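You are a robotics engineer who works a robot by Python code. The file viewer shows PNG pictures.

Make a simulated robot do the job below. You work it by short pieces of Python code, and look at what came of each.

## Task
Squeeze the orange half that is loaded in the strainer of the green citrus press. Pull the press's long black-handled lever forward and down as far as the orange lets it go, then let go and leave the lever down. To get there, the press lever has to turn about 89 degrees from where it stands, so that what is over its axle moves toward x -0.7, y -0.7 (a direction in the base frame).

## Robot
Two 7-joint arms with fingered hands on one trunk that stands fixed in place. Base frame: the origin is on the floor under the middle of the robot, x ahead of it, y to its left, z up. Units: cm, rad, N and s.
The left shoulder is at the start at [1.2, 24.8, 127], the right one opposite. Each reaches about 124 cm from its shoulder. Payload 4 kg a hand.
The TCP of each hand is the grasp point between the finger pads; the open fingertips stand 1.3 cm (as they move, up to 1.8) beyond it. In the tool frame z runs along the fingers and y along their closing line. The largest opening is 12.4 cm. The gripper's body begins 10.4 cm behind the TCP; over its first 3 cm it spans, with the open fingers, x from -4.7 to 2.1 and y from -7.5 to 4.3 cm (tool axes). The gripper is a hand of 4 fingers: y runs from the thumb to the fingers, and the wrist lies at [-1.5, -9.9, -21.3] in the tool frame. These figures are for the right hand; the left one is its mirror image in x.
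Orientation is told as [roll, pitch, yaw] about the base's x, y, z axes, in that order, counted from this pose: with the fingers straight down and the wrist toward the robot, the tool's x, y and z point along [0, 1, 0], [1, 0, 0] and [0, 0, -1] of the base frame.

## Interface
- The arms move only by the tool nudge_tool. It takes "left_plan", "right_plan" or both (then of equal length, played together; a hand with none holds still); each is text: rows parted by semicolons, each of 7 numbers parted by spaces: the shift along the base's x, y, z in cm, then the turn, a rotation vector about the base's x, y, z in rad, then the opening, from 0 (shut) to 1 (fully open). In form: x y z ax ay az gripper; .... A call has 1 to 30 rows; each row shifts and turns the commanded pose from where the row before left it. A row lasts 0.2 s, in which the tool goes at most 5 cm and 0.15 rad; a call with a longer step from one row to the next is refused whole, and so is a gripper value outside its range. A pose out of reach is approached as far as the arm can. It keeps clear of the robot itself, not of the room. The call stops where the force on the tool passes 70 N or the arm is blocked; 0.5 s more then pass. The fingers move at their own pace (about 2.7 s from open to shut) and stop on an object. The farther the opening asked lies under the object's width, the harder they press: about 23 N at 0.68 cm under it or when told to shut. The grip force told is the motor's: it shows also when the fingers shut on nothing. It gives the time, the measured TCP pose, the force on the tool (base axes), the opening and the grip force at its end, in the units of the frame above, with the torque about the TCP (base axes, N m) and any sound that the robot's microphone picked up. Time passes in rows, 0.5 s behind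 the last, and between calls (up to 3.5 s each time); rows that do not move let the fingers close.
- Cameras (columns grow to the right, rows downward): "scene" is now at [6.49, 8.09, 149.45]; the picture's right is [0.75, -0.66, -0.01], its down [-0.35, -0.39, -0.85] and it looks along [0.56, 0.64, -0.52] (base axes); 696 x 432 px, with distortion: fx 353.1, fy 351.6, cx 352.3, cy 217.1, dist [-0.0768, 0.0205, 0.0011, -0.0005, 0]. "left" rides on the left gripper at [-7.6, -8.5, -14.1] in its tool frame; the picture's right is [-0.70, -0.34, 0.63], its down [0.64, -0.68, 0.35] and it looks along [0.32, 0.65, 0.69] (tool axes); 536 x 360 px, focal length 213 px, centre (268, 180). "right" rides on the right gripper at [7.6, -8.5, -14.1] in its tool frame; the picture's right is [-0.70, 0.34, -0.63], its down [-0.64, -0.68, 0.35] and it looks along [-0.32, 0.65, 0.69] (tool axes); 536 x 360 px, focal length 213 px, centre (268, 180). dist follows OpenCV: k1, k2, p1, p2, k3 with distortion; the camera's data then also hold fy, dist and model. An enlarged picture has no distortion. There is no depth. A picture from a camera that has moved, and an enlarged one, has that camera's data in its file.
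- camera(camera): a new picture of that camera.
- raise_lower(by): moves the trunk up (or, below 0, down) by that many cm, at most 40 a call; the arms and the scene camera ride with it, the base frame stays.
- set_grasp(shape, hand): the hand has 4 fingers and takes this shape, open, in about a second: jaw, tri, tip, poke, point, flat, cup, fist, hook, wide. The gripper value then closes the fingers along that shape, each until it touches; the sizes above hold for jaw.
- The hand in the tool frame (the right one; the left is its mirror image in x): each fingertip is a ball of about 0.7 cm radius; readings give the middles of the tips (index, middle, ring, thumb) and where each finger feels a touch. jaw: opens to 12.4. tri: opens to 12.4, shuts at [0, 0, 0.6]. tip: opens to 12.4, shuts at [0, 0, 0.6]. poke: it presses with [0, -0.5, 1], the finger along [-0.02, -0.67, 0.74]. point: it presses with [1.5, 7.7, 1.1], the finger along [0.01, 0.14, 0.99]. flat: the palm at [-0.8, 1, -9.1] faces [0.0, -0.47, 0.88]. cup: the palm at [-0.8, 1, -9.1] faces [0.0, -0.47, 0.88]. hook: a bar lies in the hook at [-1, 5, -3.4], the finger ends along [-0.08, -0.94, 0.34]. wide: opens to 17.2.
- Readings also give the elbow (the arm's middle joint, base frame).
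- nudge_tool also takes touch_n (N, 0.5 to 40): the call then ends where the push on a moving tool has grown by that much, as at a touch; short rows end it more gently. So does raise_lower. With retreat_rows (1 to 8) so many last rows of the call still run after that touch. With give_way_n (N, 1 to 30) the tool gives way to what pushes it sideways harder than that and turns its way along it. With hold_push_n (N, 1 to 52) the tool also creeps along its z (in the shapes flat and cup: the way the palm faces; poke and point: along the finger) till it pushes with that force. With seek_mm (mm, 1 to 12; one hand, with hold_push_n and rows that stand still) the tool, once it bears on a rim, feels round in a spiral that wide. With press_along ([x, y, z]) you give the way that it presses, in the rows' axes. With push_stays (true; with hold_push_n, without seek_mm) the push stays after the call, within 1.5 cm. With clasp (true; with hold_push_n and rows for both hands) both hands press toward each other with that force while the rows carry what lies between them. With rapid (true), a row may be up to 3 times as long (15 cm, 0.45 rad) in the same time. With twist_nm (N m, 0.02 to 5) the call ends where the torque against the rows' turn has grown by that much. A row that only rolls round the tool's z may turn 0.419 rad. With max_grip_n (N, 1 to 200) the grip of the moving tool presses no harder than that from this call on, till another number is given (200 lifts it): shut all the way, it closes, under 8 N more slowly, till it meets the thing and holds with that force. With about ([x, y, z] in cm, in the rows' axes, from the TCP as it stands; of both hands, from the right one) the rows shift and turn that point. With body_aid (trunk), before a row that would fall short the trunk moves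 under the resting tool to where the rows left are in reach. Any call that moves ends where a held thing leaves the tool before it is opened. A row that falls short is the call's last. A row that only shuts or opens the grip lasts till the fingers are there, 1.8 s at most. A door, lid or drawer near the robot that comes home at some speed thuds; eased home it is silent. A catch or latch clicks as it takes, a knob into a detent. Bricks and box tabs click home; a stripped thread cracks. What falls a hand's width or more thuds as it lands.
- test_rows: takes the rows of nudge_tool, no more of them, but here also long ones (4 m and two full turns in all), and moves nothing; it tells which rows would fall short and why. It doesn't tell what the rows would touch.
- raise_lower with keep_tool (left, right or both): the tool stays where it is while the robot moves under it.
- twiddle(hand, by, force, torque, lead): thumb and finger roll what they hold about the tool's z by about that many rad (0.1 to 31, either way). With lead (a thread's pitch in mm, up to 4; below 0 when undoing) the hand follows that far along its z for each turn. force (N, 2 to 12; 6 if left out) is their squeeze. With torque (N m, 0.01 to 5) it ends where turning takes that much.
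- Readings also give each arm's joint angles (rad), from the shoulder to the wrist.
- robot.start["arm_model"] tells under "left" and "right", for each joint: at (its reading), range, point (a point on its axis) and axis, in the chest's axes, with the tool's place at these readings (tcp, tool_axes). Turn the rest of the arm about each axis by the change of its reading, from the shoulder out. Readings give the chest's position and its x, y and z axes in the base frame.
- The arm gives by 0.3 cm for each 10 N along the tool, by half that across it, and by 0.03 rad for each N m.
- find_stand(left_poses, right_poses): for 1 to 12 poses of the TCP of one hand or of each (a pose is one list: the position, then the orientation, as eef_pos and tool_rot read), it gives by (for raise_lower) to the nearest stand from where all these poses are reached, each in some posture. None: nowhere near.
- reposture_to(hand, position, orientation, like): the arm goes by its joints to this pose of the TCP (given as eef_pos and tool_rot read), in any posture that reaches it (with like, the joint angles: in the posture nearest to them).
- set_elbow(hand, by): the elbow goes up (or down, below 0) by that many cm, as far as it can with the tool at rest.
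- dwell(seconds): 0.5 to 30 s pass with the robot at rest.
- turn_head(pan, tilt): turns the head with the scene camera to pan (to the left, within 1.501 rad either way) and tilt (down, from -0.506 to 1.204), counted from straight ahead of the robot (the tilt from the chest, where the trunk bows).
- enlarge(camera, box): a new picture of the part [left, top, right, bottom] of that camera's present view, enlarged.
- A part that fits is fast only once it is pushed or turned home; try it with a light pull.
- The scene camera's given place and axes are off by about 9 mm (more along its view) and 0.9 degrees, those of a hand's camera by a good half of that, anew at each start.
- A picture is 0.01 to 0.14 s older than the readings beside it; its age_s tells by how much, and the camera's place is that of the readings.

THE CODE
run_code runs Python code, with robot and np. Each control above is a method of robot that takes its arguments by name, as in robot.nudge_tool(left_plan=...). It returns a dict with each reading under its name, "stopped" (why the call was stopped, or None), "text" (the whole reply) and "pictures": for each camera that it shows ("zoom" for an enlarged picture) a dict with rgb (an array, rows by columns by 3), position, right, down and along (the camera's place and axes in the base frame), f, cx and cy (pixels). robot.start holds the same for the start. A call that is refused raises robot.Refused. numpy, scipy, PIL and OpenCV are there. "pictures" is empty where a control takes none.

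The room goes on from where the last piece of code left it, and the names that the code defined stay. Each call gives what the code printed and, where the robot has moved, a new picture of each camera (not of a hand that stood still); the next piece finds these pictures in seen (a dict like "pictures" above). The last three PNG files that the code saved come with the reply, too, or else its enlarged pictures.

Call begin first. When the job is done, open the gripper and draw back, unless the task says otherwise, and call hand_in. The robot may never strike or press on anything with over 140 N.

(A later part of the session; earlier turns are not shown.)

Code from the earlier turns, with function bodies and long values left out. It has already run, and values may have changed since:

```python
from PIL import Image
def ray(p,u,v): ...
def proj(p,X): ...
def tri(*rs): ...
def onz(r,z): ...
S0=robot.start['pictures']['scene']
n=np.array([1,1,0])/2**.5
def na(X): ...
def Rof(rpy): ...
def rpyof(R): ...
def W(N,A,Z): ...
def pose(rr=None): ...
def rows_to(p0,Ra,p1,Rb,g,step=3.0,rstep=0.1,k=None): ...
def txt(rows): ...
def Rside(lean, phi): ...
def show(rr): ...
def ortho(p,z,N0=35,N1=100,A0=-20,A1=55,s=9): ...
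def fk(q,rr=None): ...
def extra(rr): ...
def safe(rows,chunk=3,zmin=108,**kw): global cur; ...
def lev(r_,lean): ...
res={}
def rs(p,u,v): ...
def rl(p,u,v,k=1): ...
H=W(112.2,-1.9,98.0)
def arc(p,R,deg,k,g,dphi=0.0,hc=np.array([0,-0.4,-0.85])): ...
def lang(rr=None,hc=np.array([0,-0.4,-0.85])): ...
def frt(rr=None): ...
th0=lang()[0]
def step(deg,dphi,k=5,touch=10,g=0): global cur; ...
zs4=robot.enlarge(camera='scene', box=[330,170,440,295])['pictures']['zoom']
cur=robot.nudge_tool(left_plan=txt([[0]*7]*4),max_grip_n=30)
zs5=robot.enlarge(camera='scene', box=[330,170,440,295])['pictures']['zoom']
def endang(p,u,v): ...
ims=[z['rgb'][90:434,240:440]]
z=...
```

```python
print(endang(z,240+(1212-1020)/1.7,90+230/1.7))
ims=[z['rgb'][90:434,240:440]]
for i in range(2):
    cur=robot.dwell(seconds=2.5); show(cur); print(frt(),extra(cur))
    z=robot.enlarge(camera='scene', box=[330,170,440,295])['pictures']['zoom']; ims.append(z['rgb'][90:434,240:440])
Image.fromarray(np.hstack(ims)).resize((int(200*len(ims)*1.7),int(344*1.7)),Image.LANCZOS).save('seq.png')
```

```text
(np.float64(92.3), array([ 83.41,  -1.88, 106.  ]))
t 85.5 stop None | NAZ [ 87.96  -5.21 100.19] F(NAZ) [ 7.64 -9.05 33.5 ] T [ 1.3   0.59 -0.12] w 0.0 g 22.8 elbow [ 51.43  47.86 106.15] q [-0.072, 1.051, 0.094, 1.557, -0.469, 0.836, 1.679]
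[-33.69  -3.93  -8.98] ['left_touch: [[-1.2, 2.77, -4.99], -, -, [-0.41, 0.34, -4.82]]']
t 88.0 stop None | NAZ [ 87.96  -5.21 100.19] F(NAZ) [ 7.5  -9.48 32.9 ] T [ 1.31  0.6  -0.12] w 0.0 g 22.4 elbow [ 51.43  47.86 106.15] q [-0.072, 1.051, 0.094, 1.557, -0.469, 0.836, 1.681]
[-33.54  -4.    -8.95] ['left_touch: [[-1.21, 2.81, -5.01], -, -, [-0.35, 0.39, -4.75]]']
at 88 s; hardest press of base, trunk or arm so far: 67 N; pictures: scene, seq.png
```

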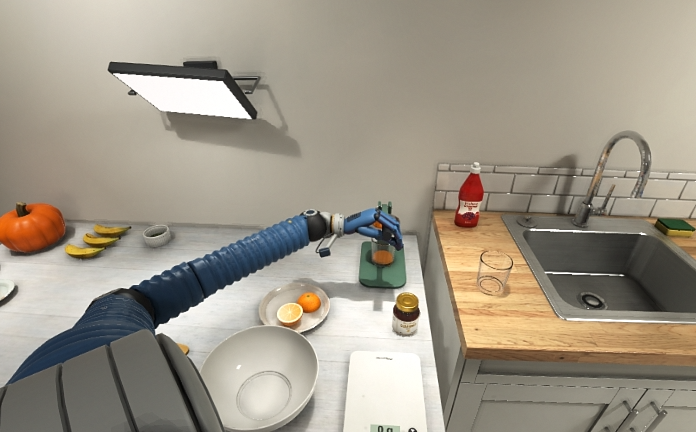

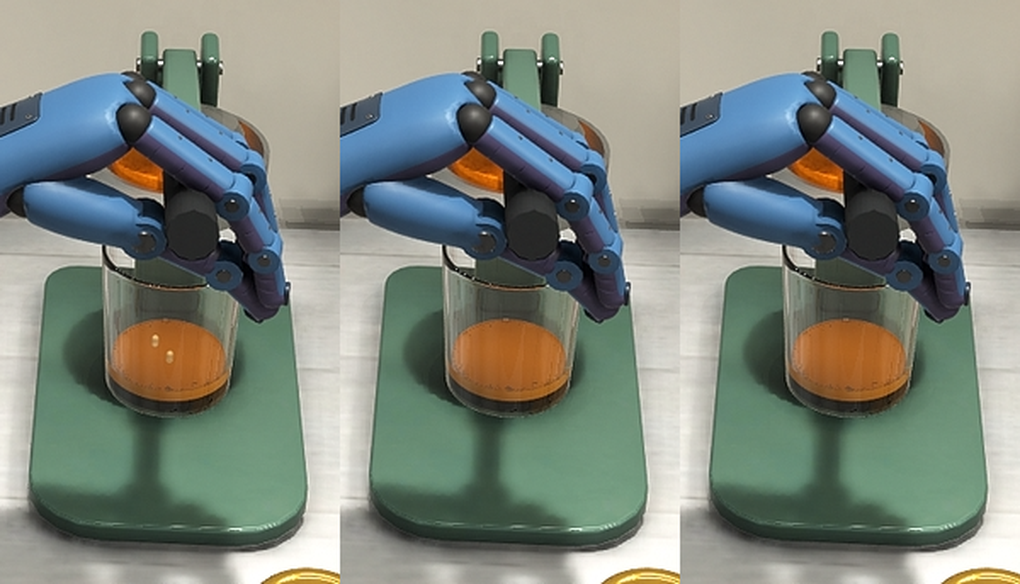

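```python
ims=[z['rgb'][90:434,240:440]]
for i in range(8):
    f=frt()[0]
    d=-2.0 if f<-12 else -1.0
    ok=step(d,0,k=3,touch=30)
    z=robot.enlarge(camera='scene', box=[330,170,440,295])['pictures']['zoom']; ims.append(z['rgb'][90:434,240:440])
    if not ok or frt()[0]>-2.5: break
Image.fromarray(np.hstack(ims)).resize((int(200*len(ims)*1.3),int(344*1.3)),Image.LANCZOS).save('seq.png')
```

```text
t 89.4 stop None | NAZ [ 88.04  -5.58 100.74] F(NAZ) [ 2.9 -4.6 22. ] T [ 0.87  0.33 -0.08] w 0.0 g 23.2 elbow [ 51.73  47.4  106.22] q [-0.058, 1.052, 0.086, 1.553, -0.456, 0.838, 1.702]
    turned 99.7 r 24.30 F t,r,a [-22.56  -1.12  -5.29] ['left_touch: [[-1.19, 2.7, -5.24], -, -, [-0.41, 0.31, -4.97]]']
t 90.8 stop None | NAZ [ 88.2   -5.61 101.33] F(NAZ) [-0.21 -0.92 14.5 ] T [0.59 0.12 0.03] w 0.0 g 23.6 elbow [ 51.89  47.38 106.34] q [-0.054, 1.059, 0.079, 1.555, -0.445, 0.824, 1.726]
    turned 98.3 r 24.22 F t,r,a [-14.57   2.41  -1.17] ['left_touch: [[-1.23, 2.71, -5.3], -, -, [-0.38, 0.28, -5.07]]']
t 92.2 stop None | NAZ [ 88.18  -5.76 101.81] F(NAZ) [-1.56 -1.41  8.1 ] T [0.28 0.02 0.13] w 0.0 g 23.0 elbow [ 51.77  47.5  106.34] q [-0.051, 1.058, 0.087, 1.559, -0.447, 0.82, 1.77]
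    turned 97.2 r 24.32 F t,r,a [-7.76  2.44 -0.94] ['left_touch: [[-1.21, 2.53, -5.28], -, -, [-0.38, 0.29, -5.08]]']
t 93.6 stop None | NAZ [ 88.06  -5.68 102.22] F(NAZ) [-0.57  0.28  5.8 ] T [0.11 0.03 0.06] w 0.0 g 23.1 elbow [ 52.11  47.34 106.85] q [-0.052, 1.063, 0.087, 1.562, -0.438, 0.813, 1.787]
    turned 96.3 r 24.51 F t,r,a [-4.98  0.5   0.76] ['left_touch: [[-1.17, 2.64, -5.38], -, -, [-0.4, 0.24, -5.12]]']
t 95.0 stop None | NAZ [ 88.23  -5.81 102.59] F(NAZ) [-1.84  1.84  4.2 ] T [ 0.11 -0.04  0.11] w 0.0 g 22.8 elbow [ 52.39  47.52 106.94] q [-0.045, 1.07, 0.08, 1.559, -0.433, 0.817, 1.799]
    turned 95.4 r 24.39 F t,r,a [-3.89  1.88  1.77] ['left_touch: [[-1.2, 2.52, -5.29], -, -, [-0.51, 0.18, -5.74]]']
t 96.6 stop None | NAZ [ 88.32  -5.78 102.88] F(NAZ) [ 0.71 -3.25  2.1 ] T [ 0.2   0.08 -0.03] w 0.0 g 23.4 elbow [ 52.38  47.43 107.13] q [-0.049, 1.077, 0.08, 1.562, -0.422, 0.81, 1.819]
    turned 94.7 r 24.37 F t,r,a [-2.28  0.54 -1.19] ['left_touch: [[-1.15, 2.59, -5.34], -, -, [-0.42, 0.23, -5.08]]']
at 97 s; hardest press of base, trunk or arm so far: 67 N; pictures: scene, left, seq.png
```

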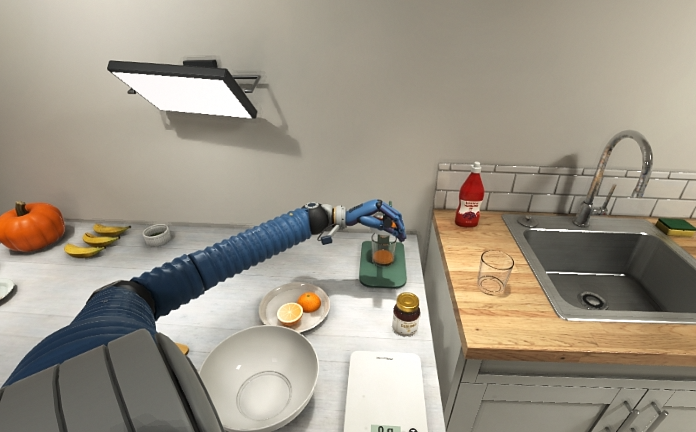

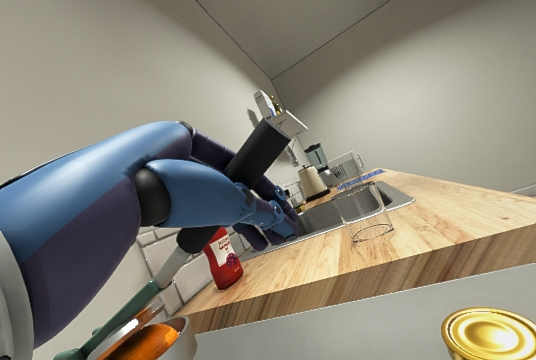

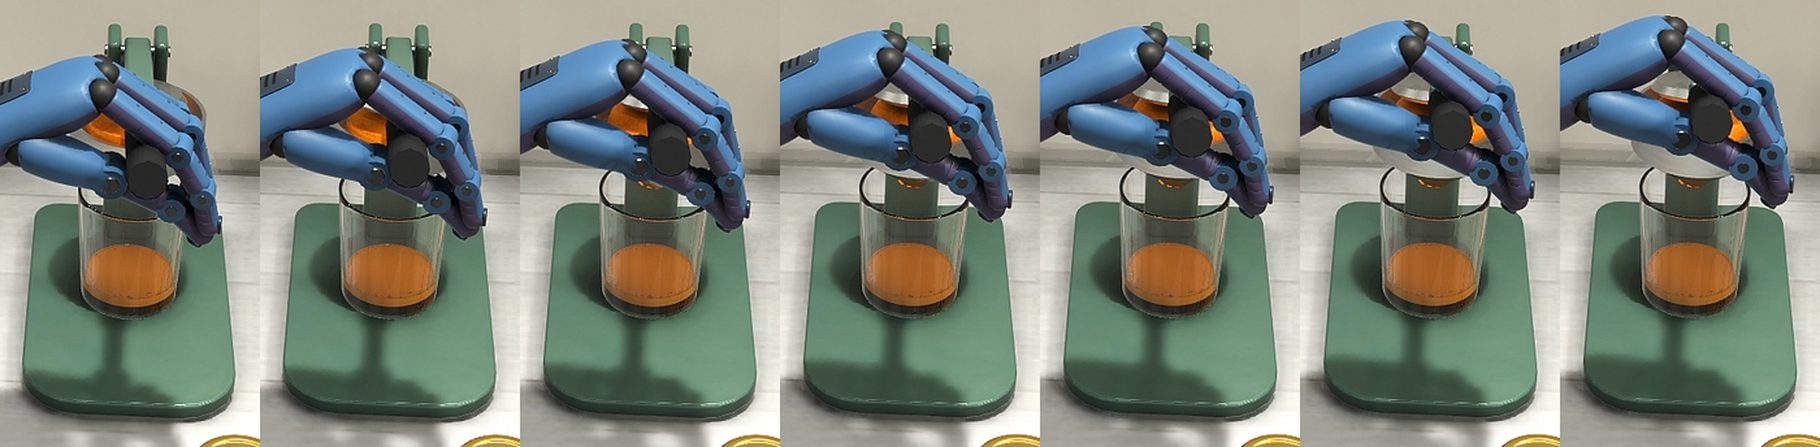

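```python
print('rest-ish',endang(z,240+(1711-1560)/1.3,90+124/1.3))
ims=[]
for i in range(12):
    f=frt()[0]
    d=2.5 if f>-20 else 1.5
    ok=step(d,0,k=4,touch=25)
    if frt()[0]<-28:
        z=robot.enlarge(camera='scene', box=[330,170,440,295])['pictures']['zoom']; ims.append(z['rgb'][90:434,240:440])
    if not ok or frt()[0]<-42 or lang()[0]-th0>104.5 or abs(frt()[2])>15: break
Image.fromarray(np.hstack(ims)).resize((int(200*len(ims)*1.7),int(344*1.7)),Image.LANCZOS).save('seq.png')
```

```text
rest-ish (np.float64(86.8), array([ 84.31,  -1.88, 108.72]))
t 98.2 stop None | NAZ [ 87.99  -5.63 102.09] F(NAZ) [ 5.09 -0.99  7.3 ] T [ 0.31  0.21 -0.07] w 0.0 g 23.2 elbow [ 52.35  47.26 106.56] q [-0.052, 1.065, 0.082, 1.56, -0.436, 0.82, 1.778]
    turned 96.6 r 24.54 F t,r,a [-7.78 -1.64 -1.02] ['left_touch: [[-1.24, 2.55, -5.28], -, -, [-0.45, 0.28, -5.74]]']
t 99.8 stop None | NAZ [ 88.11  -5.66 101.3 ] F(NAZ) [ 6.36  0.71 15.8 ] T [ 0.57  0.47 -0.12] w 0.0 g 22.7 elbow [ 52.01  47.41 106.45] q [-0.054, 1.058, 0.082, 1.559, -0.452, 0.82, 1.745]
    turned 98.4 r 24.31 F t,r,a [-16.68  -4.39  -1.12] ['left_touch: [[-1.34, 2.55, -5.48], -, -, [-0.45, 0.23, -5.68]]']
t 101.4 stop None | NAZ [ 88.12  -5.66 100.54] F(NAZ) [ 7.35 -1.41 24.2 ] T [ 0.91  0.54 -0.16] w 0.0 g 23.1 elbow [ 51.79  47.39 106.16] q [-0.049, 1.051, 0.079, 1.552, -0.469, 0.834, 1.707]
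    turned 100.1 r 24.21 F t,r,a [-24.98  -4.02  -1.75] ['left_touch: [[-1.28, 2.78, -5.48], -, -, [-0.49, 0.4, -5.82]]']
t 103.0 stop None | NAZ [ 88.19  -5.7  100.08] F(NAZ) [ 4.38 -3.54 29.6 ] T [ 1.17  0.52 -0.03] w 0.0 g 22.5 elbow [ 51.8   46.91 105.72] q [-0.049, 1.044, 0.079, 1.548, -0.478, 0.836, 1.682]
    turned 101.2 r 24.09 F t,r,a [-30.37  -1.79  -2.73] ['left_touch: [[-1.3, 2.86, -5.56], -, -, [-0.54, 0.38, -5.76]]']
t 104.6 stop None | NAZ [88.23 -5.91 99.61] F(NAZ) [ 7.35 -3.39 33.5 ] T [ 1.44  0.68 -0.08] w 0.0 g 23.2 elbow [ 52.04  46.71 105.95] q [-0.042, 1.042, 0.07, 1.543, -0.489, 0.84, 1.662]
    turned 102.3 r 24.02 F t,r,a [-34.67  -3.34  -3.06] ['left_touch: [[-1.27, 2.79, -5.9], -, -, [-0.31, 0.46, -5.93]]']
t 106.2 stop None | NAZ [88.32 -6.03 99.19] F(NAZ) [ 6.43 -7.71 38.7 ] T [ 1.86  0.77 -0.07] w 0.0 g 22.8 elbow [ 52.14  46.51 105.32] q [-0.035, 1.037, 0.063, 1.538, -0.501, 0.841, 1.646]
    turned 103.3 r 23.90 F t,r,a [-39.19  -4.04  -7.01] ['left_touch: [[-1.18, 2.81, -6.16], -, -, [-0.42, 0.41, -6.01]]']
t 107.8 stop None | NAZ [88.3  -6.29 98.69] F(NAZ) [ 10.54 -14.35  40.8 ] T [ 2.39  0.95 -0.24] w 0.0 g 23.5 elbow [ 51.9   46.53 105.76] q [-0.024, 1.042, 0.045, 1.536, -0.517, 0.84, 1.632]
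    turned 104.4 r 23.90 F t,r,a [-41.92  -7.43 -13.02] ['left_touch: [[-1.23, 2.9, -6.83], -, -, [-0.41, 0.43, -6.29]]']
t 109.4 stop None | NAZ [88.67 -6.75 98.  ] F(NAZ) [  8.2 -16.4  44.2] T [ 2.91  0.96 -0.17] w 0.0 g 23.2 elbow [ 52.28  46.55 105.63] q [-0.012, 1.038, 0.033, 1.529, -0.534, 0.838, 1.614]
    turned 106.0 r 23.52 F t,r,a [-44.04  -7.29 -16.59] ['left_touch: [[-1.1, 2.88, -7.28], -, -, -]']
at 109 s; hardest press of base, trunk or arm so far: 67 N; pictures: scene, left, seq.png
```

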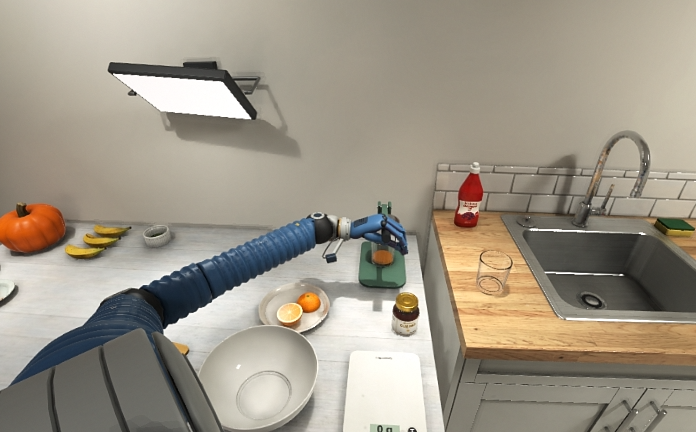

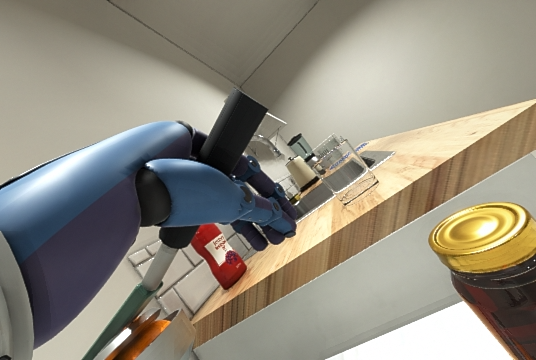

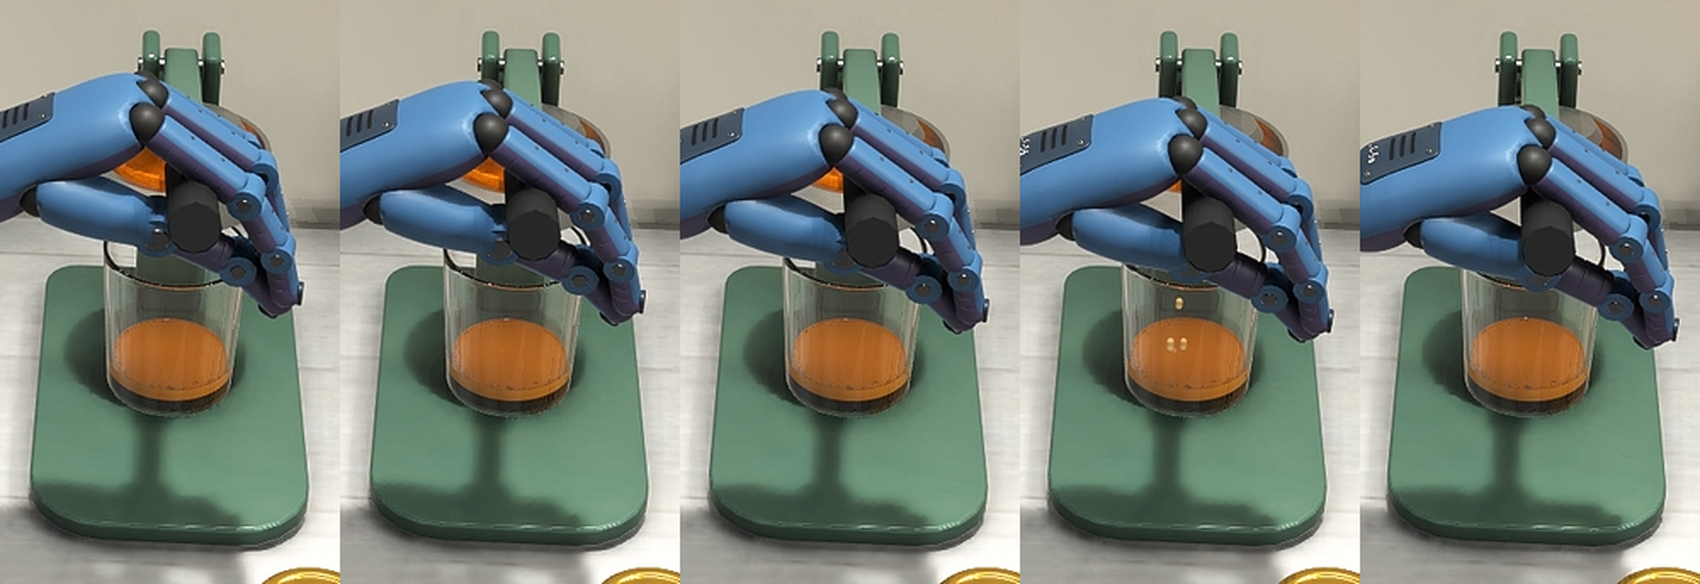

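```python
print('peak',endang(z,240+(1547-1360)/1.7,90+247/1.7))
for i in range(12):
    f=frt()[0]
    d=-2.2 if f<-12 else -1.2
    ok=step(d,0,k=3,touch=35)
    if not ok or frt()[0]>-3: break
```

```text
peak (np.float64(93.8), array([ 83.21,  -1.8 , 105.23]))
t 110.8 stop None | NAZ [88.59 -7.02 98.44] F(NAZ) [  3.32 -12.23  33.8 ] T [ 2.29  0.4  -0.02] w 0.0 g 23.0 elbow [ 52.21  45.78 104.96] q [-0.005, 1.028, 0.037, 1.527, -0.534, 0.834, 1.641]
    turned 105.0 r 23.61 F t,r,a [-34.39  -1.81 -12.52] ['left_touch: [[-1.2, 2.79, -7.51], -, -, -]']
at 111 s; hardest press of base, trunk or arm so far: 67 N; pictures: scene, left
```

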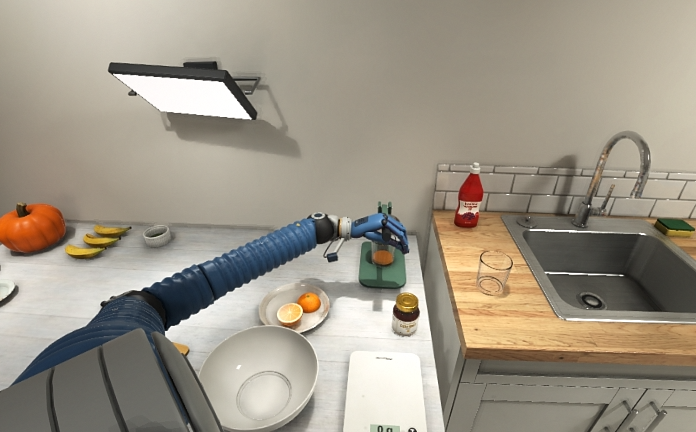

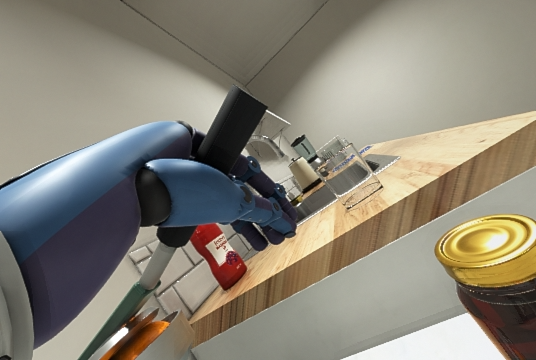

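```python
for i in range(12):
    f=frt()[0]
    d=-2.2 if f<-12 else -1.2
    step(d,0,k=3,touch=35)
    if cur['stopped'] or cur['left_elbow'][2]<102 or frt()[0]>-3: break
```

```text
t 112.2 stop None | NAZ [88.71 -7.21 98.96] F(NAZ) [  2.55 -11.31  22.4 ] T [ 1.64  0.24 -0.04] w 0.0 g 23.3 elbow [ 52.57  45.69 105.18] q [0.0, 1.03, 0.033, 1.529, -0.518, 0.833, 1.66]
    turned 103.8 r 23.50 F t,r,a [-23.    -0.22 -10.06] ['left_touch: [[-1.23, 2.82, -7.63], -, -, -]']
t 113.9 stop stopped in row 6 (left hand): the held thing left the tool; the commanded pose is now the measured one | NAZ [88.79 -7.53 99.82] F(NAZ) [ 0.85 -3.82  9.  ] T [ 0.69  0.08 -0.07] w 0.0 g 23.1 elbow [ 52.82  45.66 106.09] q [0.014, 1.047, 0.017, 1.532, -0.503, 0.824, 1.707]
    turned 101.7 r 23.47 F t,r,a [-14.12   0.2   -6.22] ['left_touch: [[-1.18, 2.72, -7.77], -, -, -]']
at 114 s; hardest press of base, trunk or arm so far: 67 N; pictures: scene, left
```

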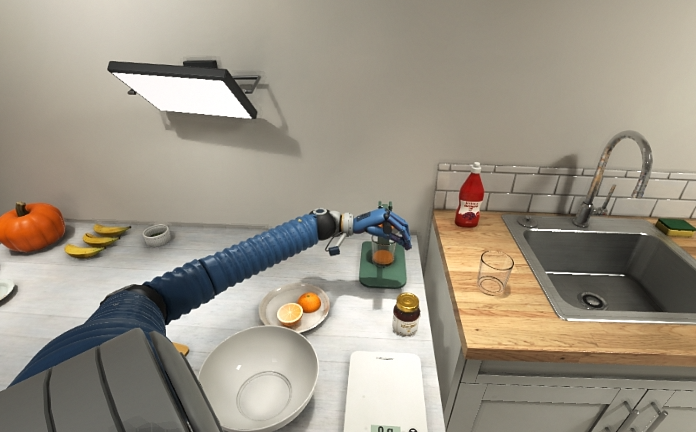

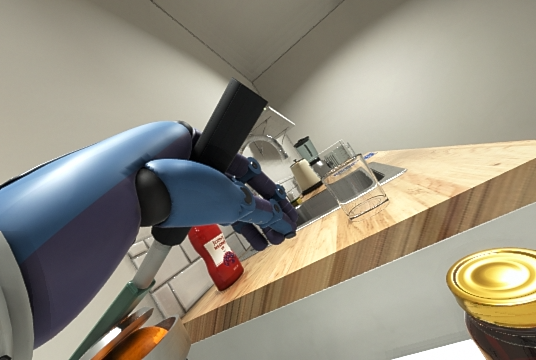

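```python
rows=[[0,0,0.1,0,0,0,g] for g in np.linspace(0.08,0.9,12)]+[[0,0,0,0,0,0,0.9]]*3
cur=robot.nudge_tool(left_plan=txt(rows)); show(cur); print(extra(cur), cur['left_fingertips'])
z=robot.enlarge(camera='scene', box=[330,170,440,295])['pictures']['zoom']
p,R=pose(); print([na(R[:,i]) for i in range(3)])
```

```text
t 120.4 stop None | NAZ [ 88.66  -7.33 100.76] F(NAZ) [0.42 1.7  0.8 ] T [-0.06  0.08 -0.08] w 11.05 g 0.0 elbow [ 52.69  45.92 105.53] q [0.007, 1.044, 0.035, 1.541, -0.487, 0.826, 1.703]
[] [[-0.83, 6.33, 0.48], [0.88, 6.1, 0.56], [2.6, 6.45, -0.01], [0.02, -6.37, 0.32]]
[array([ 0.99, -0.  , -0.15]), array([ 0.12, -0.57,  0.82]), array([-0.09, -0.82, -0.56])]
at 120 s; hardest press of base, trunk or arm so far: 67 N; pictures: scene, left, 136_zoom.png
```

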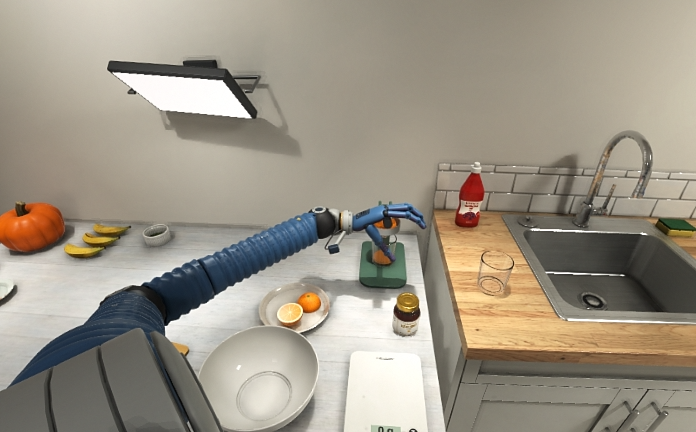

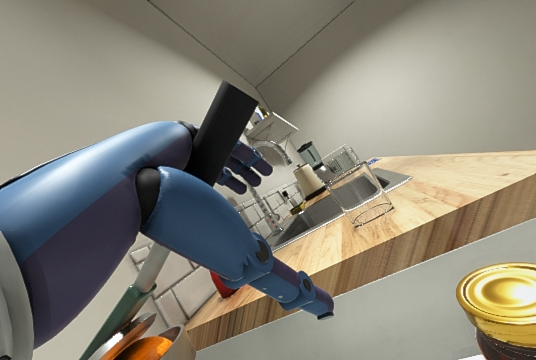

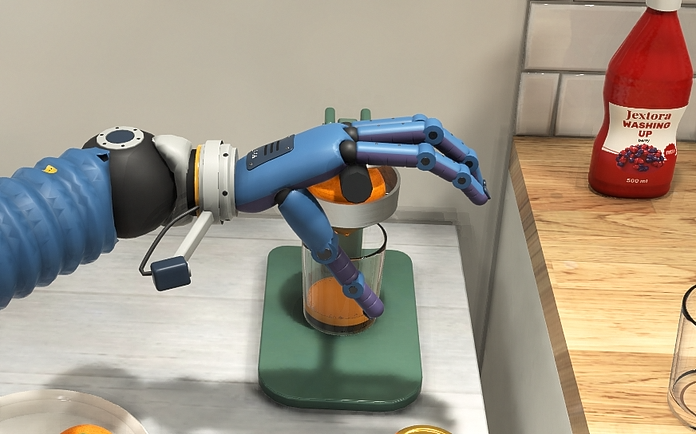

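```python
p,R=pose()
d=-R[:,2]*15+R[:,1]*1.5
rows=rows_to(p,R,p+d,R,0.9,step=1.0)
safe(rows,6,zmin=102,touch_n=5)
```

```text
t 123.1 stop None | NAZ [ 89.35  -3.21 104.41] F(NAZ) [ 0.21 -0.49  0.1 ] T [-0.01 -0.01 -0.01] w 11.05 g 0.0 elbow [ 52.1   48.8  108.57] q [-0.098, 1.105, 0.15, 1.562, -0.438, 0.853, 1.719]
t 125.7 stop None | NAZ [ 89.67   1.05 108.04] F(NAZ) [-0.42 -0.14  0.3 ] T [-0.01 -0.    0.  ] w 11.05 g 0.0 elbow [ 51.41  51.15 111.04] q [-0.206, 1.14, 0.295, 1.569, -0.417, 0.901, 1.758]
t 127.7 stop None | NAZ [ 90.12   3.91 110.44] F(NAZ) [ 0.14 -0.85  0.6 ] T [0.02 0.02 0.01] w 11.05 g 0.0 elbow [ 50.85  52.6  112.17] q [-0.281, 1.157, 0.398, 1.567, -0.407, 0.939, 1.784]
at 128 s; hardest press of base, trunk or arm so far: 67 N; pictures: scene, left
```

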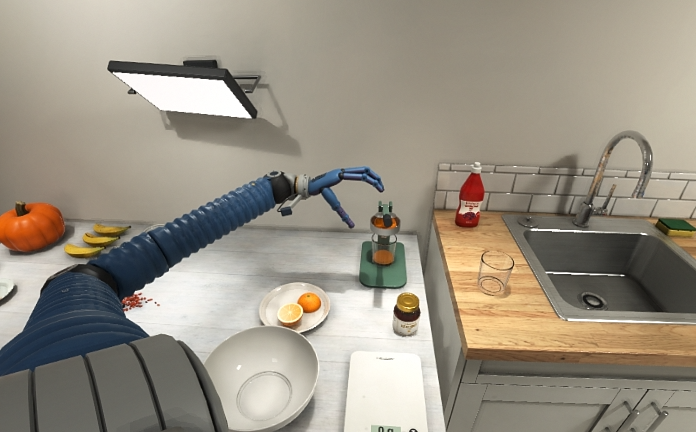

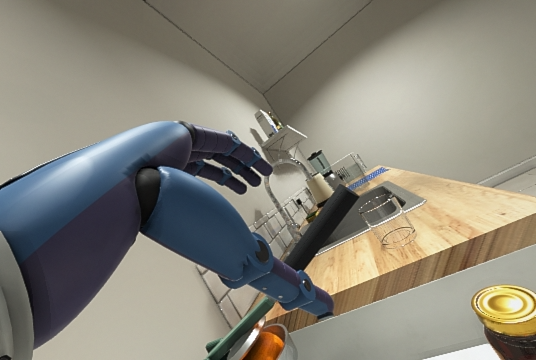

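```python
p,R=pose()
rows=rows_to(p,R,W(74,7,124),R,1.0,step=2.0)
print(robot.test_rows(left_plan=txt(rows))['text'])
safe(rows,3,zmin=105)
z=robot.enlarge(camera='scene', box=[330,170,440,295])['pictures']['zoom']
Se=robot.camera(camera='scene')['pictures']['scene']
Image.fromarray(z['rgb']).save('f1.png')
Image.fromarray(np.hstack([ortho(S0,79.5,N1=120),ortho(Se,79.5,N1=120)])).save('f2.png')
```

```text
every row is in reach
left fingertips at the last pose, as now bent (base frame): [[50.1, 54.5, 128.9], [51.3, 55.7, 128.5], [52.3, 57.1, 128.7], [44.4, 59.2, 118.5]]
t 128.9 stop None | NAZ [ 85.77   4.82 114.16] F(NAZ) [-0.14 -0.28  0.3 ] T [ 0.01 -0.04  0.01] w 11.56 g 0.1 elbow [ 48.01  55.2  112.48] q [-0.452, 1.134, 0.599, 1.712, -0.447, 0.89, 1.874]
t 130.4 stop None | NAZ [ 81.33   5.59 117.73] F(NAZ) [-1.27  0.14  0.  ] T [0.01 0.01 0.01] w 11.56 g 0.1 elbow [ 45.14  57.26 112.49] q [-0.572, 1.096, 0.766, 1.843, -0.497, 0.859, 1.979]
t 131.7 stop None | NAZ [ 76.76   6.49 121.46] F(NAZ) [-0.49 -0.49 -0.6 ] T [0.02 0.02 0.03] w 11.56 g 0.1 elbow [ 42.3   58.89 112.22] q [-0.667, 1.056, 0.915, 1.962, -0.543, 0.836, 2.089]
t 133.1 stop None | NAZ [ 74.05   7.16 123.93] F(NAZ) [-0.21 -0.35 -0.6 ] T [ 0.02  0.02 -0.01] w 11.56 g 0.1 elbow [ 41.01  59.72 112.7 ] q [-0.712, 1.031, 1.002, 2.032, -0.567, 0.827, 2.162]
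at 135 s; hardest press of base, trunk or arm so far: 67 N; pictures: scene, left, f1.png, f2.png
```

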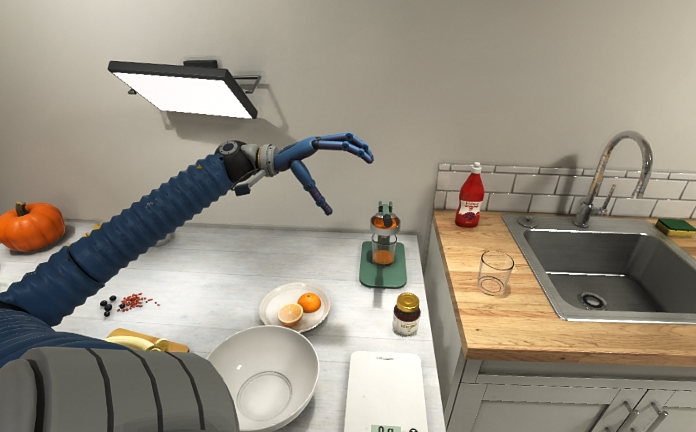

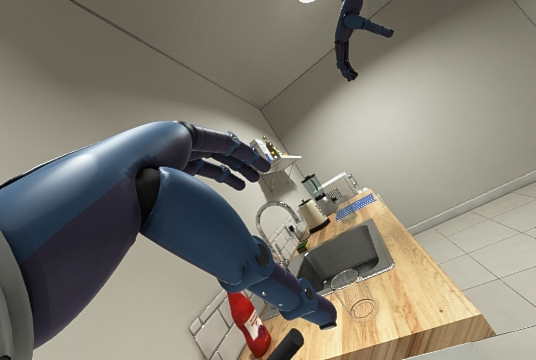

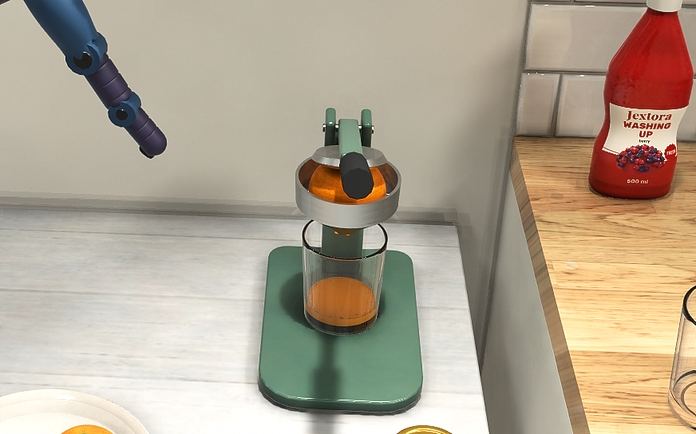

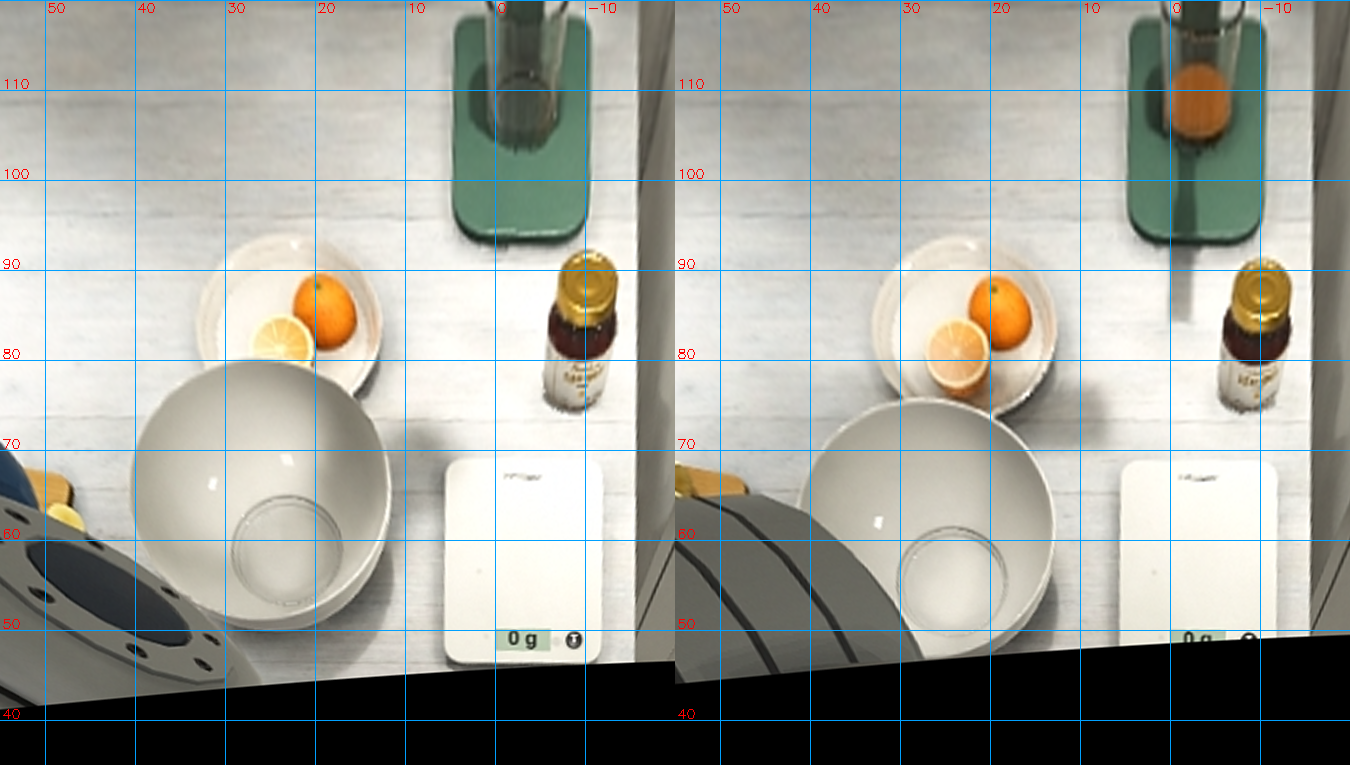

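```python
print('rest',endang(z,358,182))
print('bowl shift cm',np.hypot((952-675)-287,581-551)/9)
```

```text
rest (np.float64(86.1), array([ 84.44,  -1.89, 109.04]))
bowl shift cm 3.5136418446315325
at 135 s; hardest press of base, trunk or arm so far: 67 N; pictures: none, as the robot has not moved
```

Request:
hand_in()

```text
Handed in.
```

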